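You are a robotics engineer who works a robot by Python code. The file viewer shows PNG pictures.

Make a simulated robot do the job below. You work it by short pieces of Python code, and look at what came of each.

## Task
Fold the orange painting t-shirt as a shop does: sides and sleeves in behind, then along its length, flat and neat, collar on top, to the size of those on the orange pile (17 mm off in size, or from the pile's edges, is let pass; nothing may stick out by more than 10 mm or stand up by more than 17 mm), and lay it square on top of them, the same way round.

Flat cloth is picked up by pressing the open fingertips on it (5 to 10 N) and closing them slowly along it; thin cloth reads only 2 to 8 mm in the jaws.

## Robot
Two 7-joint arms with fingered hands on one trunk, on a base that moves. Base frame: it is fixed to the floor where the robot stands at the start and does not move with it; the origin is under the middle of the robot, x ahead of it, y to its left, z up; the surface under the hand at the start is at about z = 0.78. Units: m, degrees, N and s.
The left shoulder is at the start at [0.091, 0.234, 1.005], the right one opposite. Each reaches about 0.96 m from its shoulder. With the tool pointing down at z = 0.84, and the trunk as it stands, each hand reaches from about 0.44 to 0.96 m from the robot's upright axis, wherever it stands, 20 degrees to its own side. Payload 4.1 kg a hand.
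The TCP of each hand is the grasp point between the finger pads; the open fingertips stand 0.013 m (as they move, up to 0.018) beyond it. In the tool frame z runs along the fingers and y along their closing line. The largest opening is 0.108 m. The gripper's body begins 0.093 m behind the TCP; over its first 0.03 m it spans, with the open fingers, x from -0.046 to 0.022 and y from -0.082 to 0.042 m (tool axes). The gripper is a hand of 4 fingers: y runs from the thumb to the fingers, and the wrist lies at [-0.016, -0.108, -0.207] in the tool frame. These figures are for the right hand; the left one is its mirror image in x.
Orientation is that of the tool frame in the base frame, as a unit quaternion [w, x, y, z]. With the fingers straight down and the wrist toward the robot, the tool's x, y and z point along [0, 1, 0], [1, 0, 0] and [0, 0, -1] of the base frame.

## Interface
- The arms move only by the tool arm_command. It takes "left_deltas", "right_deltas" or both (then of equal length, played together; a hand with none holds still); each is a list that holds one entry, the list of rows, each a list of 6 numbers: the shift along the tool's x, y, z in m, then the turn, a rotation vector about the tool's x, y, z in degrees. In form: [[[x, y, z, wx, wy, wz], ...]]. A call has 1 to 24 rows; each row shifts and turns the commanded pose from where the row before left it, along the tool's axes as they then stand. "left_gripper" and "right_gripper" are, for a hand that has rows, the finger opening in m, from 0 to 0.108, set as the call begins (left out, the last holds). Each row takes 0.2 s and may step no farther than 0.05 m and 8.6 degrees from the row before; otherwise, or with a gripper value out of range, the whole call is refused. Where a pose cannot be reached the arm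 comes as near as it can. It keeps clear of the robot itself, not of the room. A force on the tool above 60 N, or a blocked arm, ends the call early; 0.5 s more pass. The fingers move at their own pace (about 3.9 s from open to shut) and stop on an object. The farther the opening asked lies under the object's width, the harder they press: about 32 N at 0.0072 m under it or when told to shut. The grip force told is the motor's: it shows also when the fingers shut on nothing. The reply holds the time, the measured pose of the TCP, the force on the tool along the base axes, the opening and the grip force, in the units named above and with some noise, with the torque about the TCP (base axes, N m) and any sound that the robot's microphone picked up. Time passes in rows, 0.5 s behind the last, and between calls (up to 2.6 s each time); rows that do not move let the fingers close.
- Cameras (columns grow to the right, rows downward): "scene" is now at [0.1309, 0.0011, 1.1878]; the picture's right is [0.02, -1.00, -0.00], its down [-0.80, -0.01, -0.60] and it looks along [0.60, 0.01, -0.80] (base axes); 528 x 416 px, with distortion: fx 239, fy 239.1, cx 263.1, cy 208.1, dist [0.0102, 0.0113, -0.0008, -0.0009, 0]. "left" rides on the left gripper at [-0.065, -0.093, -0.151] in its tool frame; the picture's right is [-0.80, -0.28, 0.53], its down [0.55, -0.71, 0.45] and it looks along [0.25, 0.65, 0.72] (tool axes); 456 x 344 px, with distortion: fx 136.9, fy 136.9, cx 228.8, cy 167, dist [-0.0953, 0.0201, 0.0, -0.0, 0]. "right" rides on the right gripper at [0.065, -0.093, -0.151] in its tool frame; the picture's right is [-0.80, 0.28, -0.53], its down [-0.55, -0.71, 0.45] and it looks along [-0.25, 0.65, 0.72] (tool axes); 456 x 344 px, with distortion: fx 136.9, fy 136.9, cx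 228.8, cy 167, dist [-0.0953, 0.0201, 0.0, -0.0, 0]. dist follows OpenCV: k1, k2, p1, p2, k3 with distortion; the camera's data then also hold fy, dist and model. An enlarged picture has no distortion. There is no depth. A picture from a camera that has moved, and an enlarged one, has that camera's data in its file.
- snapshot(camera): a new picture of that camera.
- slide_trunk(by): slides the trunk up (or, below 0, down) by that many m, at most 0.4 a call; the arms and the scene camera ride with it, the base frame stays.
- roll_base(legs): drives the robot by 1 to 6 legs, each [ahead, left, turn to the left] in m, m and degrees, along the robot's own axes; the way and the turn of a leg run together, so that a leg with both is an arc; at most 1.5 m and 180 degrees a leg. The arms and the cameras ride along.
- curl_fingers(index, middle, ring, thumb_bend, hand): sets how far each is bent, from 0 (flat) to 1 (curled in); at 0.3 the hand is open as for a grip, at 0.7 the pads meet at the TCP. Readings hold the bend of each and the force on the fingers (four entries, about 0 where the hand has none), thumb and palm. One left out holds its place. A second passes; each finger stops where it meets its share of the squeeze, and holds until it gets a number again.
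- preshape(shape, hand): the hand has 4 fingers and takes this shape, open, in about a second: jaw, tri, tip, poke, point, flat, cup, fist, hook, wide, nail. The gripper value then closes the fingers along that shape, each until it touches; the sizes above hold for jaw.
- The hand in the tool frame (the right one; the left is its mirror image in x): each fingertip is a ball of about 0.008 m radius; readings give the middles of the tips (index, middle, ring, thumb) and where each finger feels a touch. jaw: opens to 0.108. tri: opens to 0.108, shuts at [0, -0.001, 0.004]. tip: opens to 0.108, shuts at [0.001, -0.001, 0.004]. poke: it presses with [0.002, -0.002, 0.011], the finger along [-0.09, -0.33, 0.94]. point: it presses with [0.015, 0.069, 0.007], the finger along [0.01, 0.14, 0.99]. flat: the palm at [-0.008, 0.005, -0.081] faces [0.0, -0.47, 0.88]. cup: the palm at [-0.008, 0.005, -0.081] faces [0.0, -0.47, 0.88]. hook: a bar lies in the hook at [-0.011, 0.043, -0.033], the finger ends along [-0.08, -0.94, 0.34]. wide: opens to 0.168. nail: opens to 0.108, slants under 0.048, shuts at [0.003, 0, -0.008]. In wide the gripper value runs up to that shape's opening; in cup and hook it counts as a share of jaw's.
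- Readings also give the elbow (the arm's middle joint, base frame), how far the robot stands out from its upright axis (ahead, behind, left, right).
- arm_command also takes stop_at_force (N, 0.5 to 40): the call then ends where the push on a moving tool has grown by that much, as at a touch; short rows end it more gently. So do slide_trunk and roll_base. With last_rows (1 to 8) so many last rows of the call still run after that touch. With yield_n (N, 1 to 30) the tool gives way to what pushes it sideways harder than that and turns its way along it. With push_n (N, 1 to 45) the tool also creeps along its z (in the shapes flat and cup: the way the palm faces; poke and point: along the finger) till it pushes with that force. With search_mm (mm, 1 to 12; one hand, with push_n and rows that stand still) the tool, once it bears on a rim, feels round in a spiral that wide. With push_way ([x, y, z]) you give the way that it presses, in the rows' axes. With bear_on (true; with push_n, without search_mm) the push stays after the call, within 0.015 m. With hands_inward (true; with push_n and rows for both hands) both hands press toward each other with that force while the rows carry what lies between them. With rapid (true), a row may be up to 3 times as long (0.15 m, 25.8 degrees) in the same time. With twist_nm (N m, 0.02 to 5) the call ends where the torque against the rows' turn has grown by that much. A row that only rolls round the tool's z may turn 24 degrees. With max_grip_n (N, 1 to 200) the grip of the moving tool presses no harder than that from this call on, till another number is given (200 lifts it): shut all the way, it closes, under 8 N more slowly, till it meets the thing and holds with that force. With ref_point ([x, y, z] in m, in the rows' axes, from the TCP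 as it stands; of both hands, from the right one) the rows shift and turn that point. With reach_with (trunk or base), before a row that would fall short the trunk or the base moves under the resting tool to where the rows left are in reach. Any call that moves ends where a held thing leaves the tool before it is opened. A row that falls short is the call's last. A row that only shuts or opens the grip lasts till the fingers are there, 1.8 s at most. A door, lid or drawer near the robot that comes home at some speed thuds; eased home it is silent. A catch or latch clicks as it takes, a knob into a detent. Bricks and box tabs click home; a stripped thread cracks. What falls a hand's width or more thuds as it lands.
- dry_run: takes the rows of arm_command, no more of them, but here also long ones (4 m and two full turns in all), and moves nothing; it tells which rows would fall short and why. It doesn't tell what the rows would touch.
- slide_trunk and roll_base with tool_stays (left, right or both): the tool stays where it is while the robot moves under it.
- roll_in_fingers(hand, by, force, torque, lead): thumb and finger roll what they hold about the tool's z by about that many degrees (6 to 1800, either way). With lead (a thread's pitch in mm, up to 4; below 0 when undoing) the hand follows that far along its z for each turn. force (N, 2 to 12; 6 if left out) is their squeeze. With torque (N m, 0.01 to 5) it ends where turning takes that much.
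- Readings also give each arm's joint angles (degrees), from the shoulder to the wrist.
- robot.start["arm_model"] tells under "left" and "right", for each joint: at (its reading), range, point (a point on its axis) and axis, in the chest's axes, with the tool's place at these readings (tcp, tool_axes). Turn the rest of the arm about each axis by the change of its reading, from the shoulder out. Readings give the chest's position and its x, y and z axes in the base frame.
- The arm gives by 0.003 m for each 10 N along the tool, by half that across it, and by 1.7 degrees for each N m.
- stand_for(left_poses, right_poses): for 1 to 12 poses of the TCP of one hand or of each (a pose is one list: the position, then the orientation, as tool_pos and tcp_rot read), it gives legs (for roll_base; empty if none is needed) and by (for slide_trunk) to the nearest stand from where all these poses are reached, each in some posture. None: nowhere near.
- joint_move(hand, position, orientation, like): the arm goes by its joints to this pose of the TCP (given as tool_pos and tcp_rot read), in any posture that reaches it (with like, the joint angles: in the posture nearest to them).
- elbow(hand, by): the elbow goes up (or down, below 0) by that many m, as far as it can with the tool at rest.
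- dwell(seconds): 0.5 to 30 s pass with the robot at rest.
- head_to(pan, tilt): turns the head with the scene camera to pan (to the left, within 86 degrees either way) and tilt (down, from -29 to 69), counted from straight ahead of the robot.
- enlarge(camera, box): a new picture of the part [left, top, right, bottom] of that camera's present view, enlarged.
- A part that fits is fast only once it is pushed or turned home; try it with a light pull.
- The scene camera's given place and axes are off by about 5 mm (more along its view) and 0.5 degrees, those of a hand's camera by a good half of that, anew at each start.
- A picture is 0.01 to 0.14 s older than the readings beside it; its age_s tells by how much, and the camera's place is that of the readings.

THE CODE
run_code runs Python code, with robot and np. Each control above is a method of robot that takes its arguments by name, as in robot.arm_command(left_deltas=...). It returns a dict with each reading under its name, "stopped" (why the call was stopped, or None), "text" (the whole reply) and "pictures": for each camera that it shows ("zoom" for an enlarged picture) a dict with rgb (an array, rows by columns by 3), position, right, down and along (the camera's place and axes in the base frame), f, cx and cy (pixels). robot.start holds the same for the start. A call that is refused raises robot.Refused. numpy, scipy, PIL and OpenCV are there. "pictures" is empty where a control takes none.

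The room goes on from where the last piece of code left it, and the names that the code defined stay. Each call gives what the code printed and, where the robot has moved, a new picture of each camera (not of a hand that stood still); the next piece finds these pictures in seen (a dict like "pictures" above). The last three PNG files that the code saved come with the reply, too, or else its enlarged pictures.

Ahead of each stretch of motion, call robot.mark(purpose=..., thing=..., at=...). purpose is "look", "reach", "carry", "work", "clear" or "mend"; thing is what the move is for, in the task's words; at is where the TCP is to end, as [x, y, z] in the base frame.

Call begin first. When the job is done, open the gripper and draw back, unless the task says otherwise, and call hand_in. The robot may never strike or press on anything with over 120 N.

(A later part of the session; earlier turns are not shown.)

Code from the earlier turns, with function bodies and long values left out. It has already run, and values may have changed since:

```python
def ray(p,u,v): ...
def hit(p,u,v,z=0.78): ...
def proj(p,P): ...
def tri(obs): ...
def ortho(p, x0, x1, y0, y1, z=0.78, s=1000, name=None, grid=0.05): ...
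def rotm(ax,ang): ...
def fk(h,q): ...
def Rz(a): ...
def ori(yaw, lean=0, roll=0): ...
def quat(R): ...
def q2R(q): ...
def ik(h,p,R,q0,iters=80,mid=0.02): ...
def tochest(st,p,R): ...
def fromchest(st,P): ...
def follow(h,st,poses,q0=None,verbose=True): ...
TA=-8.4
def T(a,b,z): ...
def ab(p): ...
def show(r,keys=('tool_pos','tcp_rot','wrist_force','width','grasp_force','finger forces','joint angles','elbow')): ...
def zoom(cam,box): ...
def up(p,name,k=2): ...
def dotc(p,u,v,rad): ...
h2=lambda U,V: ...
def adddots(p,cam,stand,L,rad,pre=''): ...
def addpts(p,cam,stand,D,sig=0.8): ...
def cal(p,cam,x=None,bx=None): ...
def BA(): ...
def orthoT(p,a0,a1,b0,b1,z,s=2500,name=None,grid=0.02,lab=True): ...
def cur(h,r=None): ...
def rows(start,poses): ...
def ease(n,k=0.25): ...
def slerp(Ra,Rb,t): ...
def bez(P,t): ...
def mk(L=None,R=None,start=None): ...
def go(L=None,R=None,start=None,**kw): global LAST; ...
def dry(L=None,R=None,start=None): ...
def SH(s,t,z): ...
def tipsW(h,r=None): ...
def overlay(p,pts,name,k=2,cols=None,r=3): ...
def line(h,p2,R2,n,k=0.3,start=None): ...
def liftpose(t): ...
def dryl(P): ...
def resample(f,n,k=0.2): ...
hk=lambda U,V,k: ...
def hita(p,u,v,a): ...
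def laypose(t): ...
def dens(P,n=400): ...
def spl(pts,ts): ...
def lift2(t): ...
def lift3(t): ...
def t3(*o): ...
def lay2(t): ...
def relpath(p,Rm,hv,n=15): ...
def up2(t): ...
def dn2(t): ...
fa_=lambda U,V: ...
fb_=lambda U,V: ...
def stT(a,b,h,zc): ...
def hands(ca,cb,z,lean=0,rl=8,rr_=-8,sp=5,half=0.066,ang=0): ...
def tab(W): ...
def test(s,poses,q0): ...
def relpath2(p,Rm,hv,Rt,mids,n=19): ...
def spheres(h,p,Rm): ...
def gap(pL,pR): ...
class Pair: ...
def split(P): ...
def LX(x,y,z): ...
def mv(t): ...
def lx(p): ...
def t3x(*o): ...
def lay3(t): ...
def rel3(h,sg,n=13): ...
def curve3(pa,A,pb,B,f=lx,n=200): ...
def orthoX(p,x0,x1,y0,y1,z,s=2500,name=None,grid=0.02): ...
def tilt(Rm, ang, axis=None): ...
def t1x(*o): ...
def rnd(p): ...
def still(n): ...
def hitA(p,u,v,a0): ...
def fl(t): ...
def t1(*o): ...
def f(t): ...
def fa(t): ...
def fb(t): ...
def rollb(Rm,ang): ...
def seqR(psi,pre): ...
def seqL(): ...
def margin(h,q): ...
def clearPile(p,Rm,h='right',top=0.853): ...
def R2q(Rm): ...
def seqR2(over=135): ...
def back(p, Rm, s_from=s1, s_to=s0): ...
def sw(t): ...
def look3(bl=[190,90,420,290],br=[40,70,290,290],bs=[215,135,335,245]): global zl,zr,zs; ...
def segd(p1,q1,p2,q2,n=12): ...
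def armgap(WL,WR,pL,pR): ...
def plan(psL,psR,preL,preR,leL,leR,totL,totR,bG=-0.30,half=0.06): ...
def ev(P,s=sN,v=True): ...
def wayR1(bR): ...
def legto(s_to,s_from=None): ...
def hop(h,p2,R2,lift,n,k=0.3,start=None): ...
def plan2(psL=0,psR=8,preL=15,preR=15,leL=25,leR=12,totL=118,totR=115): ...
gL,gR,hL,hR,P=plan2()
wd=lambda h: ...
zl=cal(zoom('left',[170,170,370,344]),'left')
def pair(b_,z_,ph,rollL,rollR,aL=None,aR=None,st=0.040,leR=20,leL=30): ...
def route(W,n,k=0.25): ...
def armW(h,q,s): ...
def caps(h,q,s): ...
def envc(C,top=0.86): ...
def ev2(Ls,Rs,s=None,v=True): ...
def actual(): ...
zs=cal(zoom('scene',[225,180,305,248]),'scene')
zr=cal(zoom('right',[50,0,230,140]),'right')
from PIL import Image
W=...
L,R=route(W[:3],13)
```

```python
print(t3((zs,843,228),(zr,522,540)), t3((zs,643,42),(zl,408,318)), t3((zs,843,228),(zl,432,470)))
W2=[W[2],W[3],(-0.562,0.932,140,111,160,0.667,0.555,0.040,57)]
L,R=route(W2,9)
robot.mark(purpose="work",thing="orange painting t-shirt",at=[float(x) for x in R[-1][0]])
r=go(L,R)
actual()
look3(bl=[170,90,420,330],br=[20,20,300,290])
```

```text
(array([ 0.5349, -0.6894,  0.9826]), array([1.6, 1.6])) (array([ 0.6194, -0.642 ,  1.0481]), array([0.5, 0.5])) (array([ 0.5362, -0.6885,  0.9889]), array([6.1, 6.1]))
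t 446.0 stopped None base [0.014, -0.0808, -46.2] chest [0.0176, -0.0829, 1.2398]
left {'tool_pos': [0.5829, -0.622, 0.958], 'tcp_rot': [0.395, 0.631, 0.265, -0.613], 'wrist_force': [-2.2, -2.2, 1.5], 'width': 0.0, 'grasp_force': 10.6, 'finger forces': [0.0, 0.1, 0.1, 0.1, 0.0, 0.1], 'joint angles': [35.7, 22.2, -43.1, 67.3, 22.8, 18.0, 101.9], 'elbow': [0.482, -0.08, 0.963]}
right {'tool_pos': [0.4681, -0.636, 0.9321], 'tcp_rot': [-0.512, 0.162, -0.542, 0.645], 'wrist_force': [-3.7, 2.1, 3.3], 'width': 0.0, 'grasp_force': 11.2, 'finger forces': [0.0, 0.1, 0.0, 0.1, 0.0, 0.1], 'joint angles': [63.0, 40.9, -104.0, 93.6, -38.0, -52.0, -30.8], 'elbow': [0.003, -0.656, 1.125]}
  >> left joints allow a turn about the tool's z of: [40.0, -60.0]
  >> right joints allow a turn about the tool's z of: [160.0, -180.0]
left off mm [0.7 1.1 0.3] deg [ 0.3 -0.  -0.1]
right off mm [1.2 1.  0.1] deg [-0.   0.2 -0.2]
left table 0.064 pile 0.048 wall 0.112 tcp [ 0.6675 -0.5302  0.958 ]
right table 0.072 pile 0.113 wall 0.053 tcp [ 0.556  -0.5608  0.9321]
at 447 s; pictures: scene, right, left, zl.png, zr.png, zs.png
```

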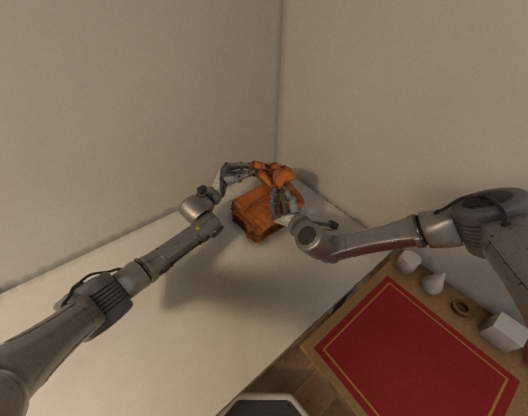

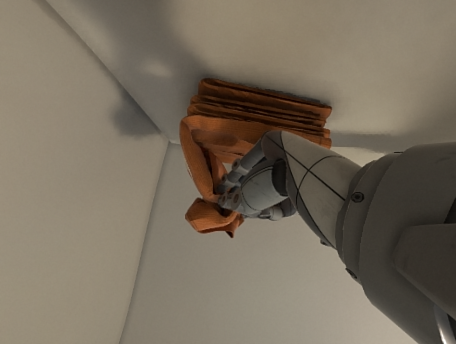

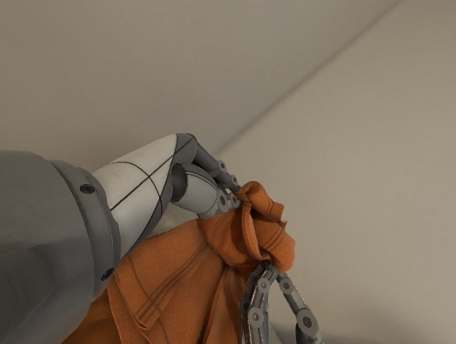

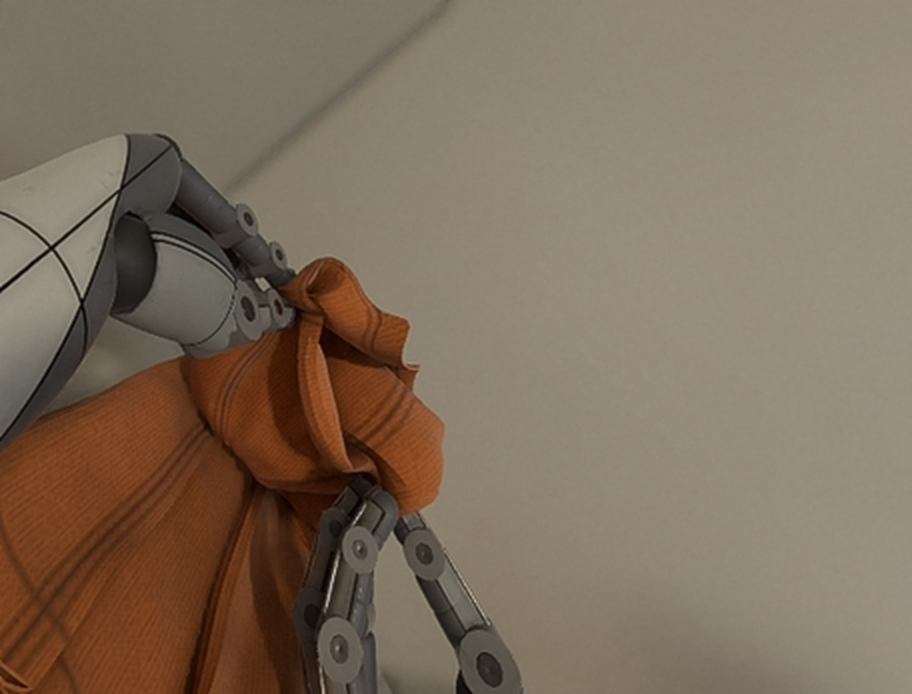

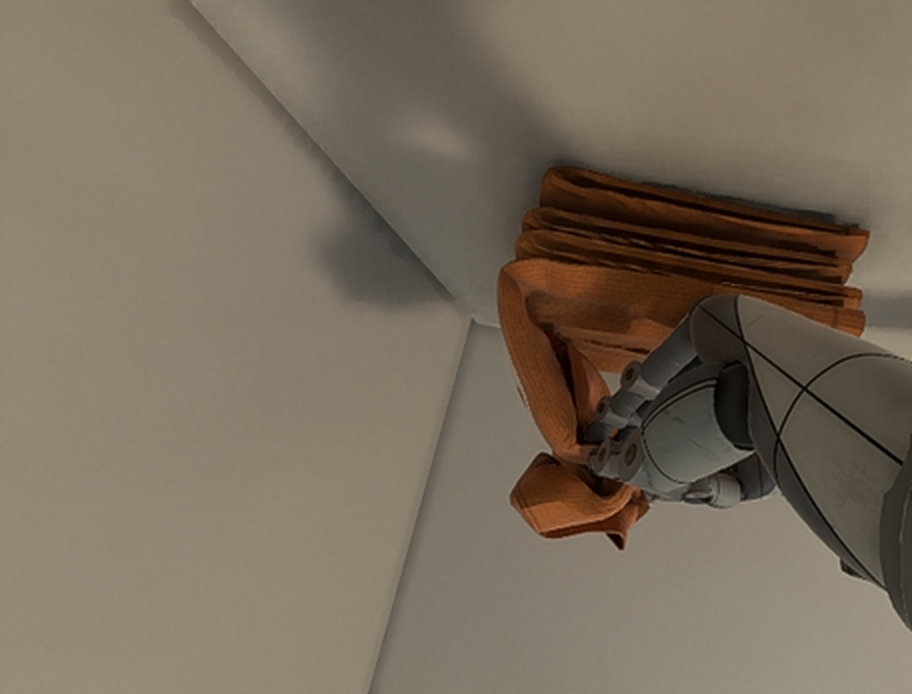

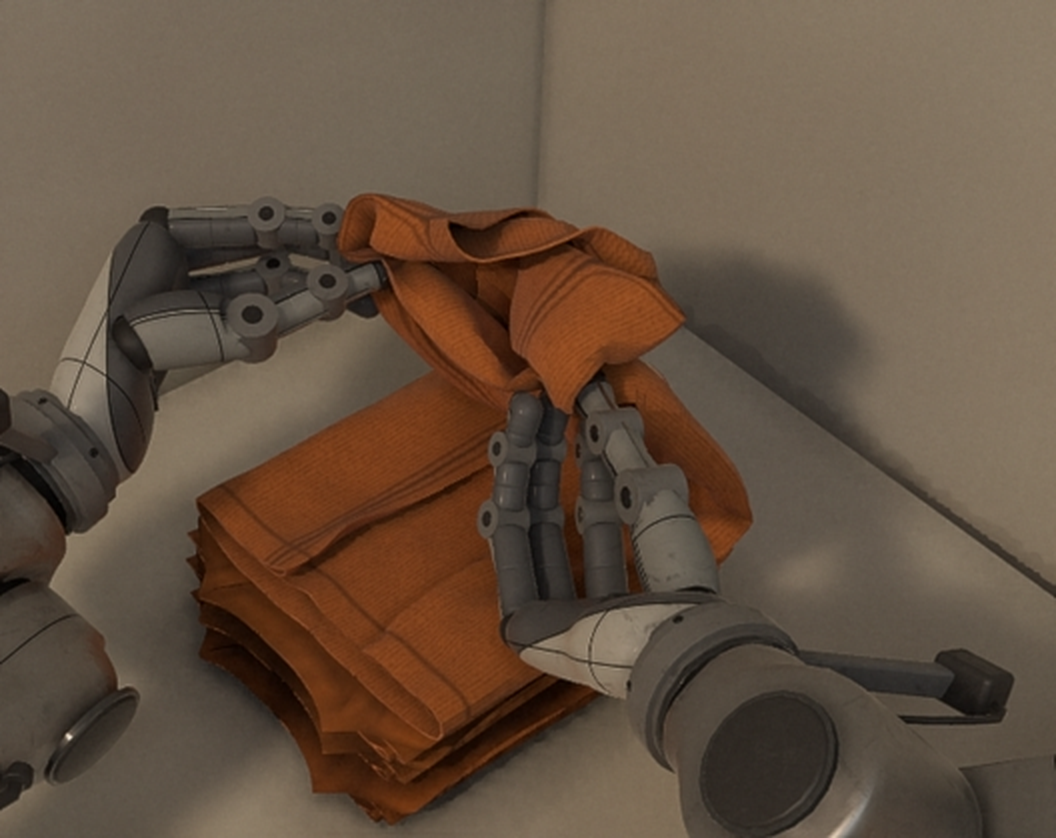

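```python
print('near shoulder',t3((zs,685,320),(zr,512,497)),t3((zs,685,320),(zl,442,425)),t3((zs,685,320),(zr,530,530)))
print('far collar tip',t3((zs,447,222),(zl,408,320)),t3((zs,447,222),(zr,623,548)))
print('near collar tip',t3((zs,595,228),(zl,418,368)))
print('fold near',t3((zs,750,520),(zr,500,275)))
print('near seam',t3((zs,575,255),(zl,405,385)))
z1=cal(zoom('right',[160,150,280,270]),'right');up(z1,'a.png',2)
z2=cal(zoom('scene',[245,150,315,215]),'scene');up(z2,'b.png',2)
z3=cal(zoom('left',[215,165,325,290]),'left');up(z3,'c.png',2)
```

```text
near shoulder (array([ 0.5436, -0.6067,  0.9673]), array([1.6, 1.6])) (array([ 0.5444, -0.6029,  0.9772]), array([7.7, 7.7])) (array([ 0.5329, -0.5939,  0.9796]), array([0.3, 0.3]))
far collar tip (array([ 0.6172, -0.5363,  1.0053]), array([0.2, 0.2])) (array([ 0.6176, -0.5362,  1.0044]), array([0.6, 0.6]))
near collar tip (array([ 0.5861, -0.5903,  0.9947]), array([0.9, 0.9]))
fold near (array([ 0.5104, -0.6289,  0.8617]), array([1.6, 1.6]))
near seam (array([ 0.5862, -0.5806,  0.9837]), array([2.3, 2.3]))
at 447 s; pictures: a.png, b.png, c.png
```

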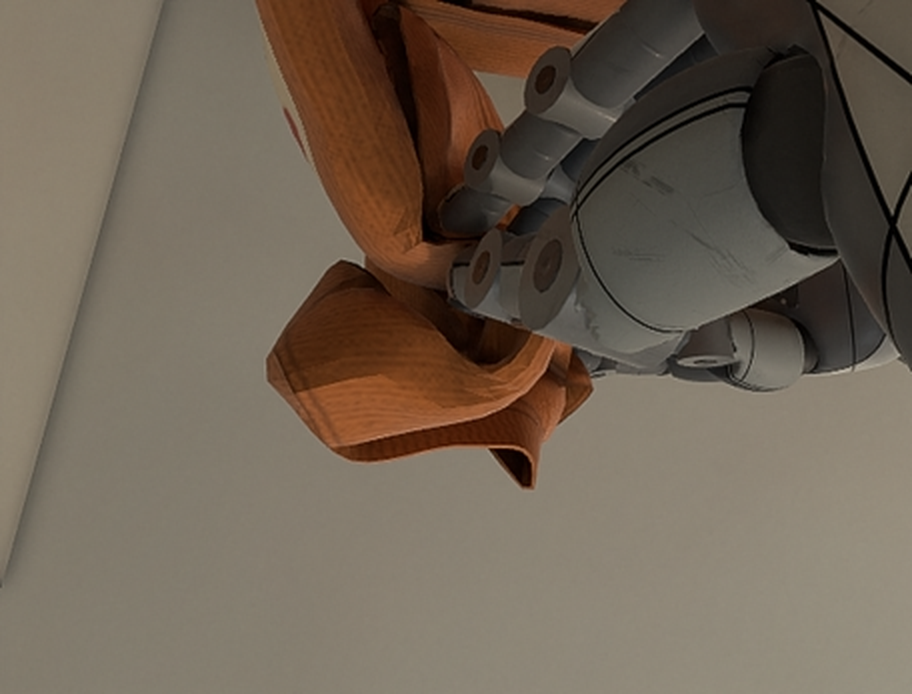

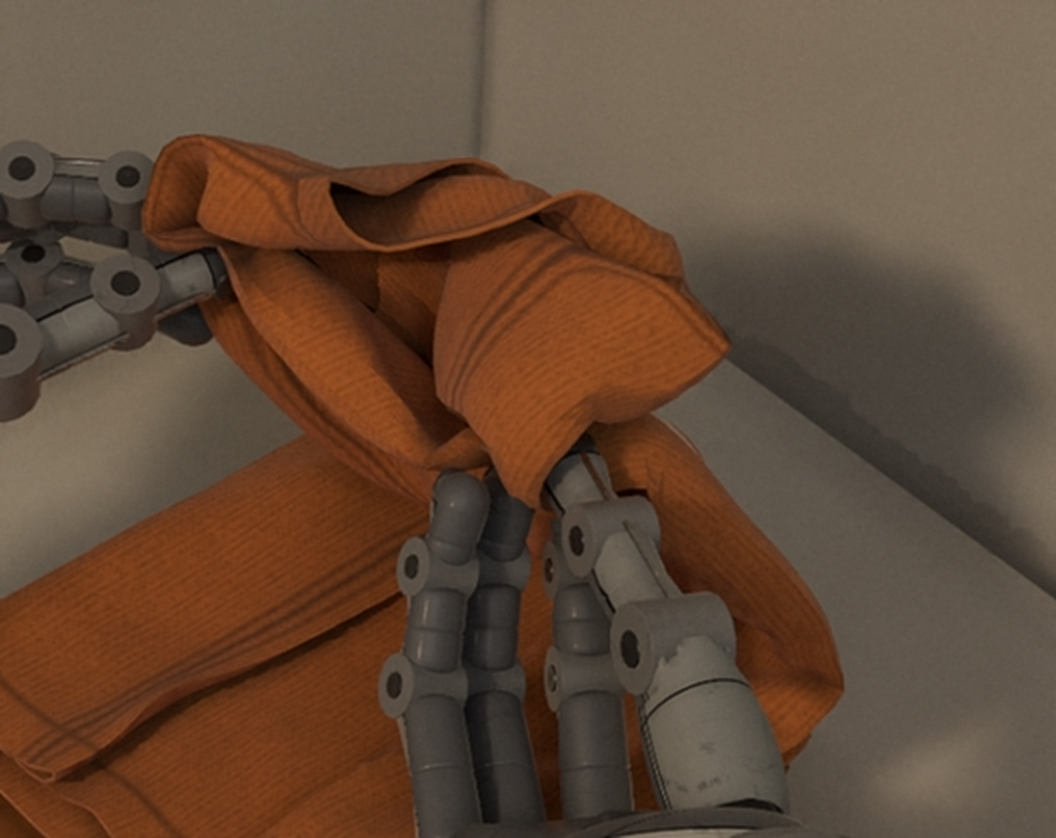

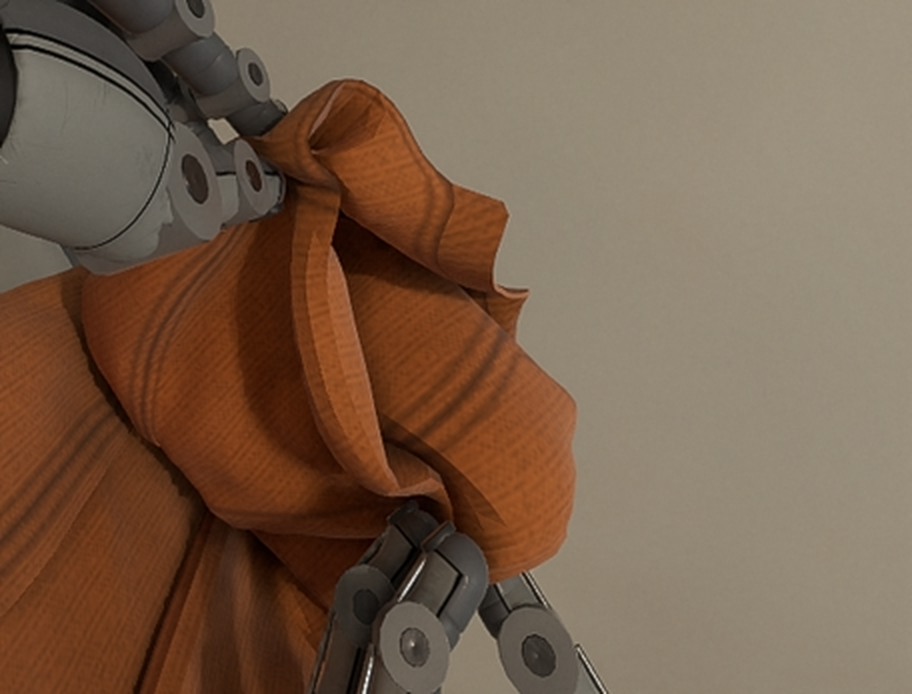

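```python
def axes(Rm): return np.round(np.array([Rz(-TA)@Rm[:,i] for i in range(3)]),2).tolist()
print('gR',axes(gR),'gL',axes(gL))
print('R now',axes(cur('right')[1]),'L now',axes(cur('left')[1]))
W3=[W2[-1],(-0.55,0.918,150,111,180,0.669,0.548,0.040,72),(-0.54,0.905,155,108,205,0.672,0.54,0.040,88)]
L,R=route(W3,10)
ev2(L,R); dry(L,R)
print(axes(R[-1][1]))
```

```text
gR [[-0.14, 0.96, 0.26], [0.99, 0.12, 0.09], [0.05, 0.27, -0.96]] gL [[-0.0, 0.97, 0.26], [1.0, -0.01, 0.05], [0.05, 0.26, -0.96]]
R now [[-0.3, -0.89, -0.35], [0.46, 0.18, -0.87], [0.84, -0.42, 0.36]] L now [[0.13, -0.13, -0.98], [0.89, -0.42, 0.17], [-0.44, -0.9, 0.06]]
l [ 0.667 -0.53   0.957] e0.000 m50 arm tb 0.086 pl 0.046 wl 0.113 hand 0.037 | r [ 0.555 -0.561  0.931] e0.000 m50 arm tb 0.054 pl 0.114 wl 0.090 hand 0.050 | gap 0.057
l [ 0.667 -0.527  0.953] e0.000 m52 arm tb 0.081 pl 0.046 wl 0.113 hand 0.034 | r [ 0.553 -0.559  0.929] e0.000 m49 arm tb 0.056 pl 0.116 wl 0.101 hand 0.050 | gap 0.059
l [ 0.668 -0.523  0.947] e0.000 m53 arm tb 0.075 pl 0.047 wl 0.112 hand 0.028 | r [ 0.552 -0.556  0.925] e0.000 m47 arm tb 0.061 pl 0.118 wl 0.095 hand 0.052 | gap 0.062
l [ 0.668 -0.518  0.942] e0.000 m53 arm tb 0.070 pl 0.047 wl 0.112 hand 0.024 | r [ 0.55  -0.552  0.921] e0.000 m46 arm tb 0.066 pl 0.120 wl 0.089 hand 0.053 | gap 0.065
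l [ 0.669 -0.515  0.937] e0.000 m53 arm tb 0.065 pl 0.048 wl 0.111 hand 0.020 | r [ 0.548 -0.55   0.917] e0.000 m44 arm tb 0.071 pl 0.120 wl 0.084 hand 0.054 | gap 0.068
l [ 0.67  -0.511  0.933] e0.000 m53 arm tb 0.062 pl 0.050 wl 0.110 hand 0.017 | r [ 0.546 -0.547  0.914] e0.000 m43 arm tb 0.074 pl 0.120 wl 0.082 hand 0.055 | gap 0.070
l [ 0.671 -0.508  0.929] e0.000 m54 arm tb 0.061 pl 0.052 wl 0.110 hand 0.016 | r [ 0.544 -0.544  0.911] e0.000 m43 arm tb 0.076 pl 0.119 wl 0.083 hand 0.055 | gap 0.074
l [ 0.671 -0.506  0.925] e0.000 m54 arm tb 0.061 pl 0.055 wl 0.109 hand 0.015 | r [ 0.542 -0.542  0.907] e0.000 m43 arm tb 0.075 pl 0.116 wl 0.086 hand 0.054 | gap 0.077
l [ 0.672 -0.504  0.923] e0.000 m55 arm tb 0.062 pl 0.057 wl 0.108 hand 0.015 | r [ 0.54  -0.54   0.906] e0.000 m43 arm tb 0.073 pl 0.113 wl 0.089 hand 0.053 | gap 0.079
l [ 0.672 -0.504  0.922] e0.000 m55 arm tb 0.062 pl 0.057 wl 0.108 hand 0.015 | r [ 0.54  -0.54   0.905] e0.000 m42 arm tb 0.072 pl 0.112 wl 0.091 hand 0.053 | gap 0.079
every row is in reach
left fingertips at the last pose, as now bent (base frame): [[0.593, -0.604, 0.933], [0.594, -0.606, 0.913], [0.593, -0.601, 0.895], [0.583, -0.597, 0.922]]
right fingertips at the last pose, as now bent (base frame): [[0.454, -0.624, 0.908], [0.462, -0.611, 0.897], [0.464, -0.591, 0.892], [0.459, -0.61, 0.916]]
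[[-0.26, -0.81, 0.52], [-0.05, -0.53, -0.85], [0.96, -0.25, 0.1]]
at 447 s; pictures: scene
```

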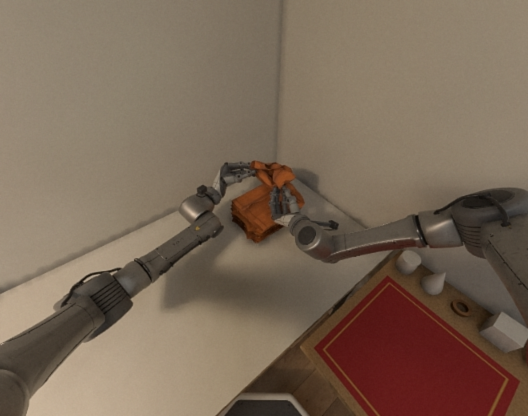

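```python
robot.mark(purpose="work",thing="orange painting t-shirt",at=[float(x) for x in R[-1][0]])
r=go(L,R)
actual()
look3(bl=[170,120,390,330],br=[110,90,330,290],bs=[220,155,325,245])
```

```text
t 449.0 stopped None base [0.014, -0.0808, -46.2] chest [0.0179, -0.0826, 1.2405]
left {'tool_pos': [0.5915, -0.597, 0.9215], 'tcp_rot': [0.382, 0.641, 0.277, -0.605], 'wrist_force': [-3.5, -3.8, 3.3], 'width': 0.0, 'grasp_force': 10.6, 'finger forces': [0.1, 0.1, 0.0, 0.0, 0.0, 0.0], 'joint angles': [33.8, 24.5, -45.4, 66.3, 22.9, 20.2, 102.5], 'elbow': [0.486, -0.06, 0.96]}
right {'tool_pos': [0.4553, -0.613, 0.9052], 'tcp_rot': [-0.226, 0.511, -0.436, 0.706], 'wrist_force': [-0.7, 2.1, 2.3], 'width': 0.0, 'grasp_force': 10.9, 'finger forces': [0.0, 0.1, 0.0, 0.0, 0.0, 0.0], 'joint angles': [79.0, 31.4, -124.7, 103.0, -3.1, -76.1, -76.8], 'elbow': [0.095, -0.635, 1.192]}
  >> left joints allow a turn about the tool's z of: [30.0, -60.0]
  >> right joints allow a turn about the tool's z of: [240.0, -130.0]
left off mm [ 0.3 -0.5 -0.4] deg [-0.2  0.1 -0. ]
right off mm [-0.   0.1  0.2] deg [-0.2 -0.1  0.1]
left table 0.037 pile 0.055 wall 0.107 tcp [ 0.6724 -0.5042  0.9215]
right table 0.097 pile 0.112 wall 0.086 tcp [ 0.54   -0.5399  0.9052]
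at 449 s; pictures: scene, right, left, zl.png, zr.png, zs.png
```

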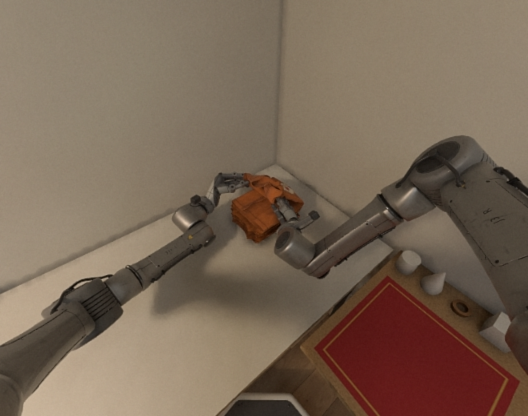

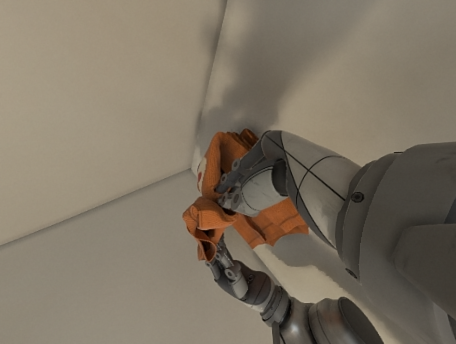

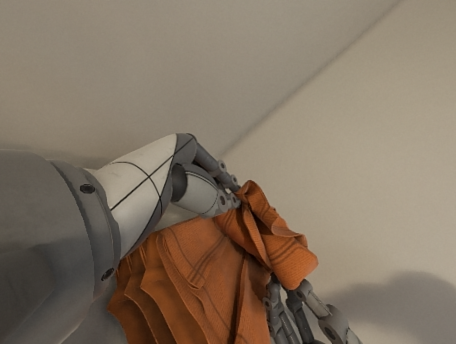

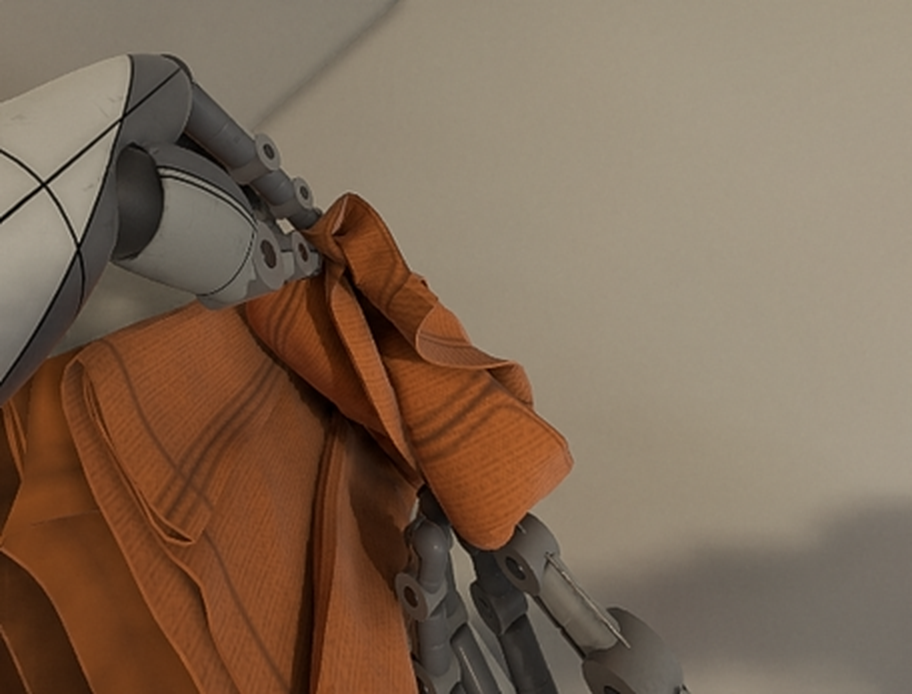

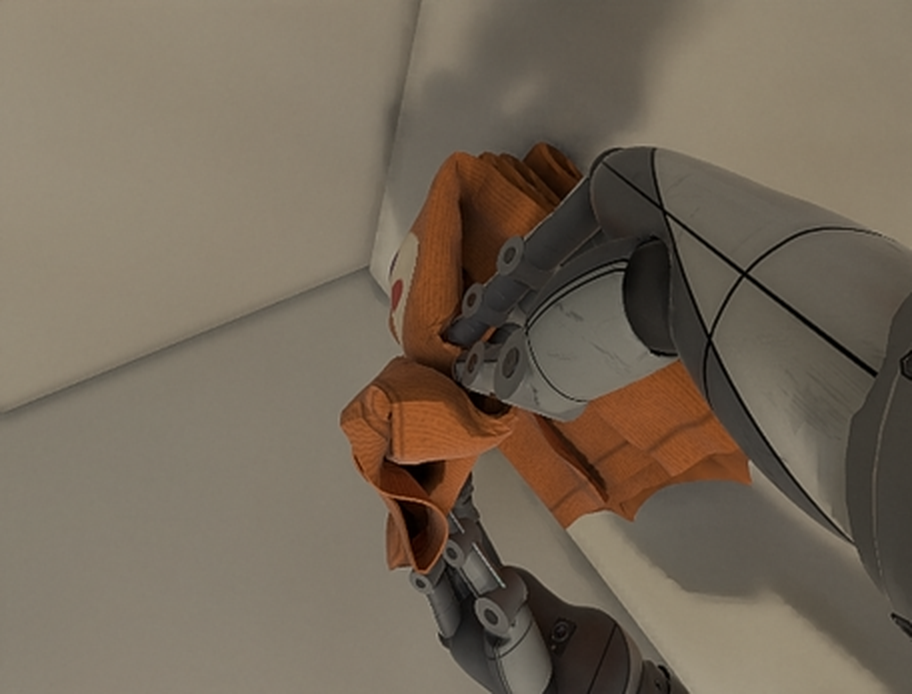

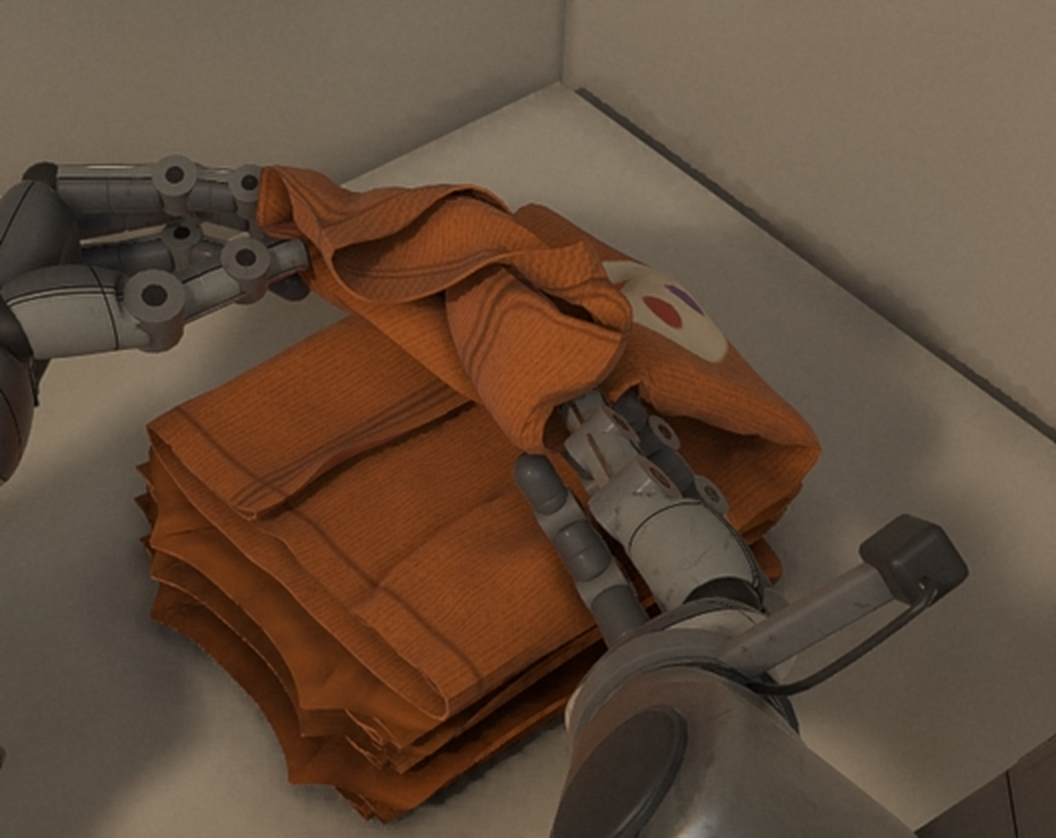

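```python
print('near shoulder',t3((zs,622,338),(zr,390,458)),t3((zs,622,338),(zl,570,465)),t3((zs,622,338),(zr,385,395)))
print('hump end',t3((zs,533,450),(zl,480,545)),t3((zs,533,450),(zr,513,425)))
print('far collar tip',t3((zs,330,252),(zl,420,335)))
print('near collar tip',t3((zs,581,243),(zl,517,362)))
print('fold near',t3((zs,820,447),(zr,462,155)))
print('far shoulder',t3((zs,268,168),(zl,352,196)))
for h in ('left','right'): print(h,np.array([ab(x) for x in tipsW(h)]).round(3).tolist())
z1=cal(zoom('right',[160,170,270,280]),'right');up(z1,'a.png',2)
z2=cal(zoom('scene',[240,165,300,212]),'scene');up(z2,'b.png',2)
z3=cal(zoom('left',[220,170,340,310]),'left');up(z3,'c.png',2)
```

```text
near shoulder (array([ 0.5144, -0.5234,  0.9711]), array([1.9, 1.9])) (array([ 0.5299, -0.5394,  0.953 ]), array([0.1, 0.1])) (array([ 0.5296, -0.5407,  0.9547]), array([2., 2.]))
hump end (array([ 0.54  , -0.511 ,  0.9093]), array([0.4, 0.4])) (array([ 0.5335, -0.506 ,  0.92  ]), array([1.4, 1.4]))
far collar tip (array([ 0.6191, -0.4858,  0.9492]), array([7., 7.]))
near collar tip (array([ 0.5667, -0.5519,  0.9632]), array([0.2, 0.2]))
fold near (array([ 0.5118, -0.6252,  0.8613]), array([2., 2.]))
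far shoulder (array([ 0.6711, -0.4949,  0.9565]), array([1., 1.]))
left [[0.675, -0.511, 0.932], [0.677, -0.512, 0.913], [0.676, -0.508, 0.895], [0.663, -0.505, 0.921]]
right [[0.541, -0.55, 0.908], [0.547, -0.536, 0.898], [0.547, -0.516, 0.891], [0.544, -0.537, 0.915]]
at 449 s; pictures: a.png, b.png, c.png
```

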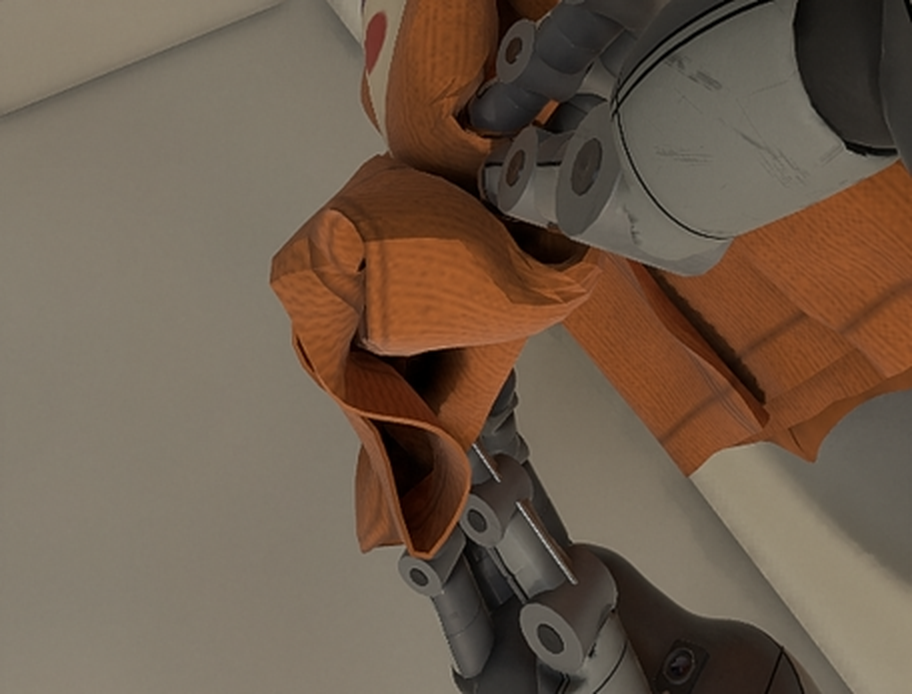

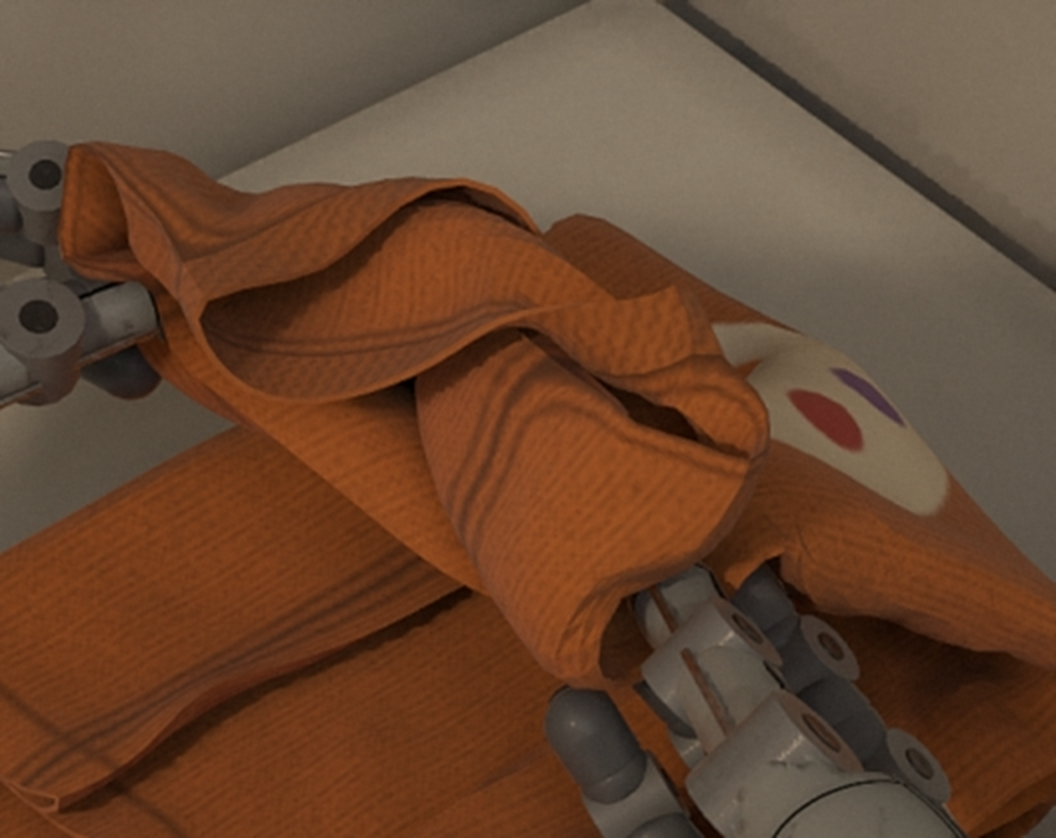

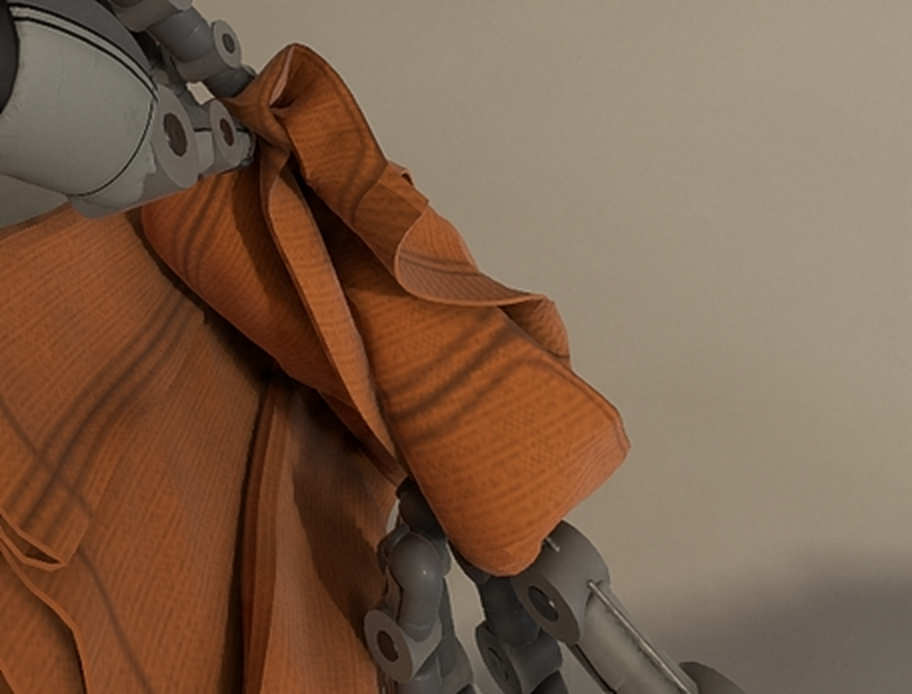

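```python
print('far fold',ab(hit(zs,*h2(530,207),0.862)).round(3))
p0,R0=cur('right')
R1=rollb(tilt(gR,90),188)
P=[(p0,R0)]+[(bez([p0,T(0.553,-0.538,0.909),T(0.553,-0.51,0.909),T(0.550,-0.480,0.905)],t),slerp(R0,R1,t)) for t in ease(9,0.3)]
ev2([cur('left')]*len(P),P)
robot.mark(purpose="work",thing="orange painting t-shirt",at=[float(x) for x in P[-1][0]])
r=go(None,P,right_gripper=0.028)
actual()
look3(bl=[190,150,370,330],br=[110,90,330,290],bs=[220,155,325,245])
```

```text
far fold [ 0.687 -0.63   0.862]
l [ 0.672 -0.504  0.922] e0.000 m52 arm tb 0.058 pl 0.056 wl 0.108 hand 0.014 | r [ 0.54  -0.54   0.905] e0.000 m41 arm tb 0.073 pl 0.112 wl 0.083 hand 0.053 | gap 0.079
l [ 0.672 -0.504  0.922] e0.000 m54 arm tb 0.061 pl 0.056 wl 0.108 hand 0.014 | r [ 0.541 -0.54   0.906] e0.000 m42 arm tb 0.073 pl 0.112 wl 0.089 hand 0.053 | gap 0.078
l [ 0.672 -0.504  0.922] e0.000 m54 arm tb 0.061 pl 0.056 wl 0.108 hand 0.014 | r [ 0.544 -0.538  0.906] e0.000 m42 arm tb 0.078 pl 0.111 wl 0.089 hand 0.052 | gap 0.075
l [ 0.672 -0.504  0.922] e0.000 m55 arm tb 0.061 pl 0.056 wl 0.108 hand 0.014 | r [ 0.548 -0.533  0.907] e0.000 m42 arm tb 0.086 pl 0.112 wl 0.088 hand 0.052 | gap 0.070
l [ 0.672 -0.504  0.922] e0.000 m55 arm tb 0.061 pl 0.056 wl 0.108 hand 0.014 | r [ 0.55  -0.525  0.908] e0.000 m41 arm tb 0.094 pl 0.113 wl 0.087 hand 0.053 | gap 0.066
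l [ 0.672 -0.504  0.922] e0.000 m55 arm tb 0.061 pl 0.056 wl 0.108 hand 0.014 | r [ 0.551 -0.515  0.908] e0.000 m40 arm tb 0.102 pl 0.116 wl 0.088 hand 0.054 | gap 0.064
l [ 0.672 -0.504  0.922] e0.000 m55 arm tb 0.061 pl 0.056 wl 0.108 hand 0.014 | r [ 0.552 -0.503  0.907] e0.000 m39 arm tb 0.109 pl 0.118 wl 0.090 hand 0.056 | gap 0.064
l [ 0.672 -0.504  0.922] e0.000 m55 arm tb 0.061 pl 0.056 wl 0.108 hand 0.014 | r [ 0.551 -0.49   0.906] e0.000 m38 arm tb 0.114 pl 0.121 wl 0.091 hand 0.058 | gap 0.066
l [ 0.672 -0.504  0.922] e0.000 m55 arm tb 0.061 pl 0.056 wl 0.108 hand 0.014 | r [ 0.55  -0.483  0.905] e0.000 m37 arm tb 0.117 pl 0.123 wl 0.093 hand 0.058 | gap 0.067
l [ 0.672 -0.504  0.922] e0.000 m55 arm tb 0.061 pl 0.056 wl 0.108 hand 0.014 | r [ 0.55  -0.48   0.905] e0.000 m37 arm tb 0.118 pl 0.123 wl 0.093 hand 0.059 | gap 0.068
t 453.0 stopped None base [0.014, -0.0807, -46.2] chest [0.0179, -0.0824, 1.2405]
left {'tool_pos': [0.5913, -0.5969, 0.9218], 'tcp_rot': [0.383, 0.641, 0.278, -0.605], 'wrist_force': [-1.2, -2.3, 0.6], 'width': 0.0, 'grasp_force': 11.5, 'finger forces': [0.0, 0.1, 0.1, 0.0, 0.0, 0.1], 'joint angles': [33.8, 24.5, -45.3, 66.4, 22.9, 20.2, 102.5], 'elbow': [0.486, -0.06, 0.96]}
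right {'tool_pos': [0.4738, -0.5557, 0.9053], 'tcp_rot': [-0.298, 0.465, -0.541, 0.634], 'wrist_force': [-3.6, 3.2, 2.1], 'width': 0.0281, 'grasp_force': 0.0, 'finger forces': [0.0, 0.0, 0.0, 0.0, 0.0, 0.0], 'joint angles': [78.9, 30.8, -117.0, 108.4, 5.2, -70.0, -73.2], 'elbow': [0.102, -0.632, 1.193]}
  >> right joints allow a turn about the tool's z of: [210.0, -90.0]
right off mm [-0.2 -0.5  0.3] deg [ 0.3  0.1 -0.1]
left table 0.038 pile 0.055 wall 0.107 tcp [ 0.6722 -0.5041  0.9218]
right table 0.132 pile 0.124 wall 0.090 tcp [ 0.5499 -0.4805  0.9053]
at 453 s; pictures: scene, right, zl.png, zr.png, zs.png
```

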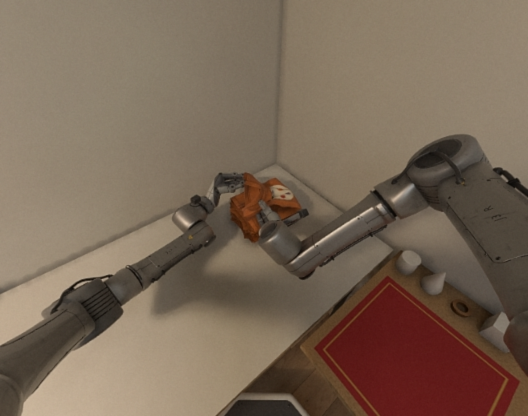

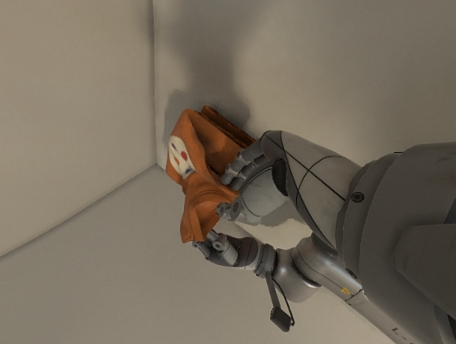

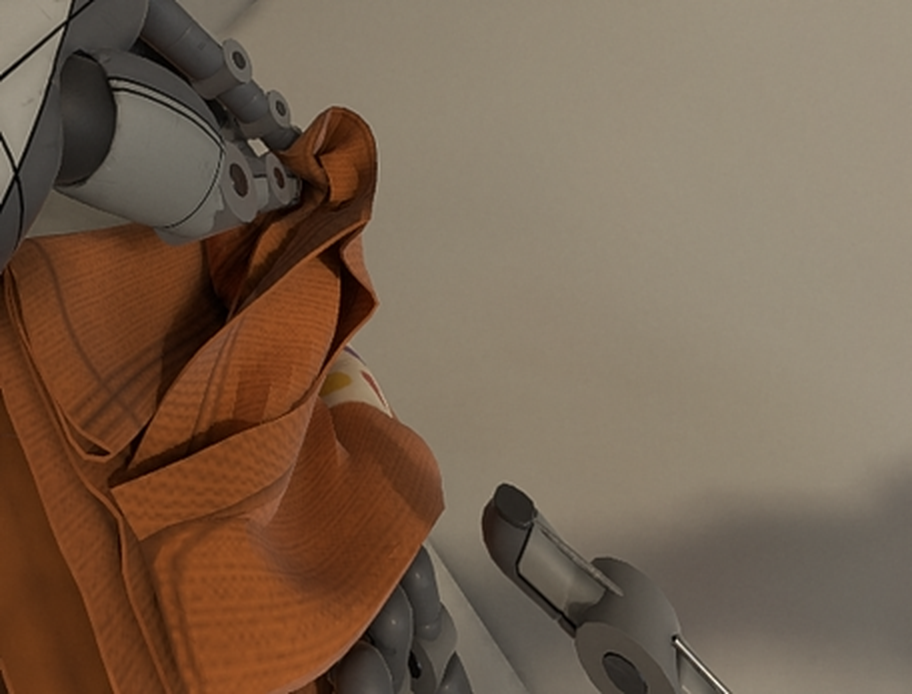

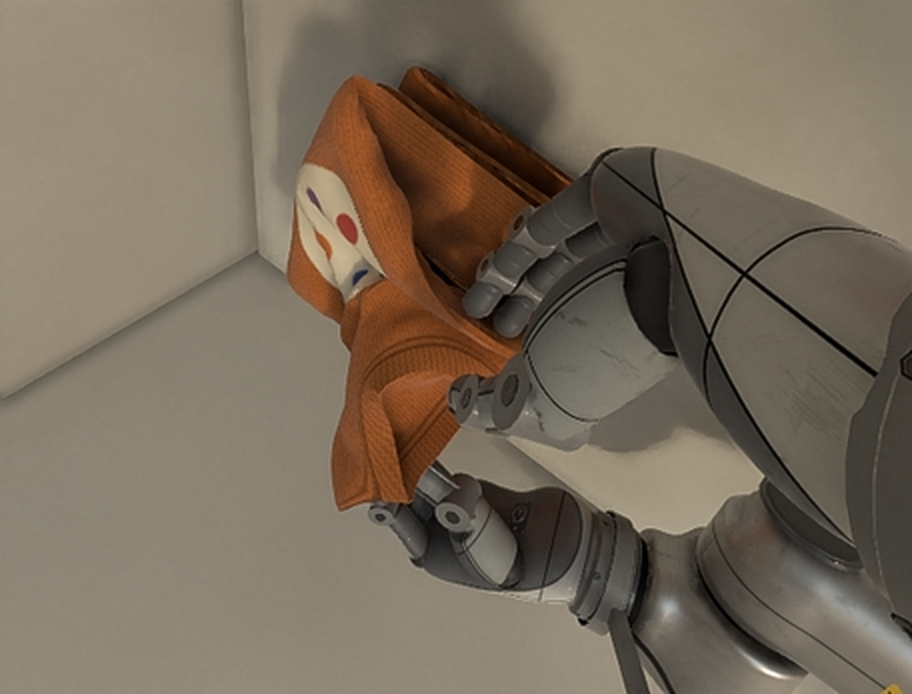

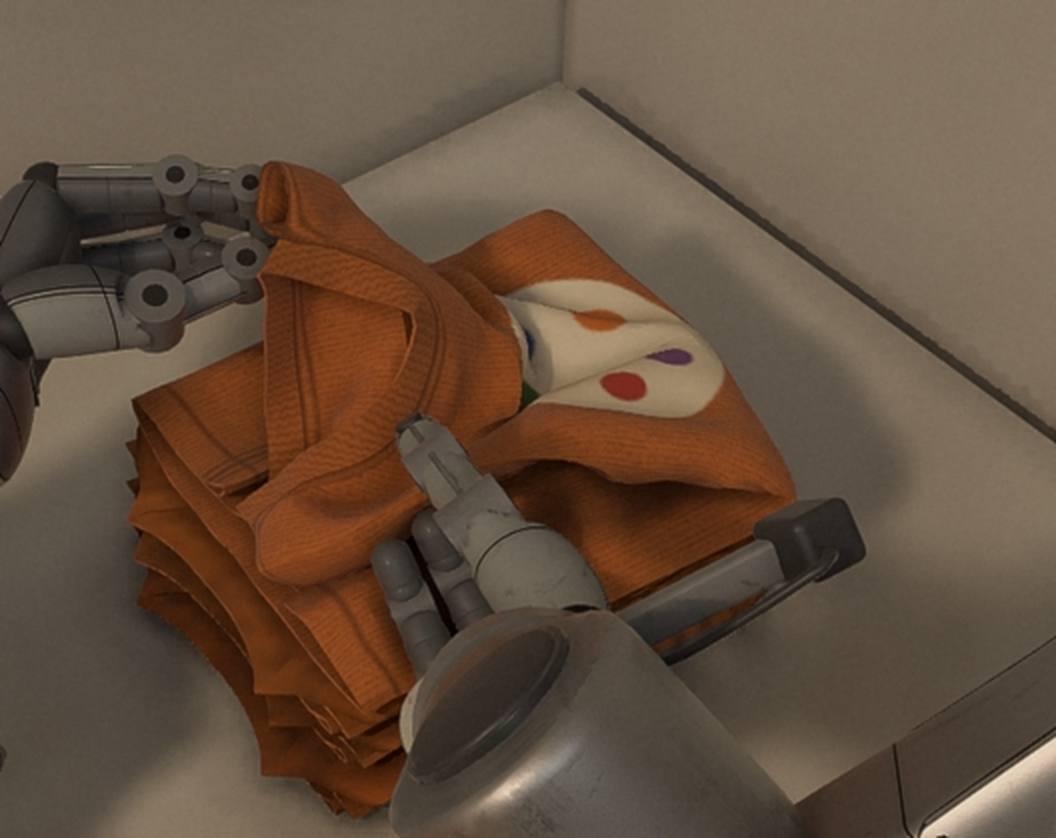

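```python
for h in ('left','right'): print(h,np.array([ab(x) for x in tipsW(h)]).round(3).tolist())
print('near collar tip',t3((zs,237,505),(zl,112,488)))
print('far collar tip',t3((zs,258,277),(zl,362,222)),t3((zs,258,277),(zr,408,503)))
print('edge pt',t3((zs,560,462),(zr,405,195)))
print('fold near',t3((zs,795,495),(zr,355,77)))
z1=cal(zoom('right',[185,140,275,220]),'right');up(z1,'a.png',2)
z2=cal(zoom('scene',[238,188,298,232]),'scene');up(z2,'b.png',2)
z3=cal(zoom('left',[200,230,340,344]),'left');up(z3,'c.png',2)
```

```text
left [[0.675, -0.511, 0.933], [0.676, -0.512, 0.914], [0.675, -0.508, 0.895], [0.664, -0.504, 0.921]]
right [[0.55, -0.495, 0.888], [0.554, -0.478, 0.882], [0.555, -0.46, 0.877], [0.555, -0.475, 0.927]]
near collar tip (array([ 0.6252, -0.4413,  0.8556]), array([0.2, 0.2]))
far collar tip (array([ 0.6376, -0.4663,  0.9441]), array([0.4, 0.4])) (array([ 0.6364, -0.4664,  0.9472]), array([1.5, 1.5]))
edge pt (array([ 0.6472, -0.6183,  0.7514]), array([1.1, 1.1]))
fold near (array([ 0.5222, -0.6283,  0.8268]), array([0.7, 0.7]))
at 453 s; pictures: a.png, b.png, c.png
```

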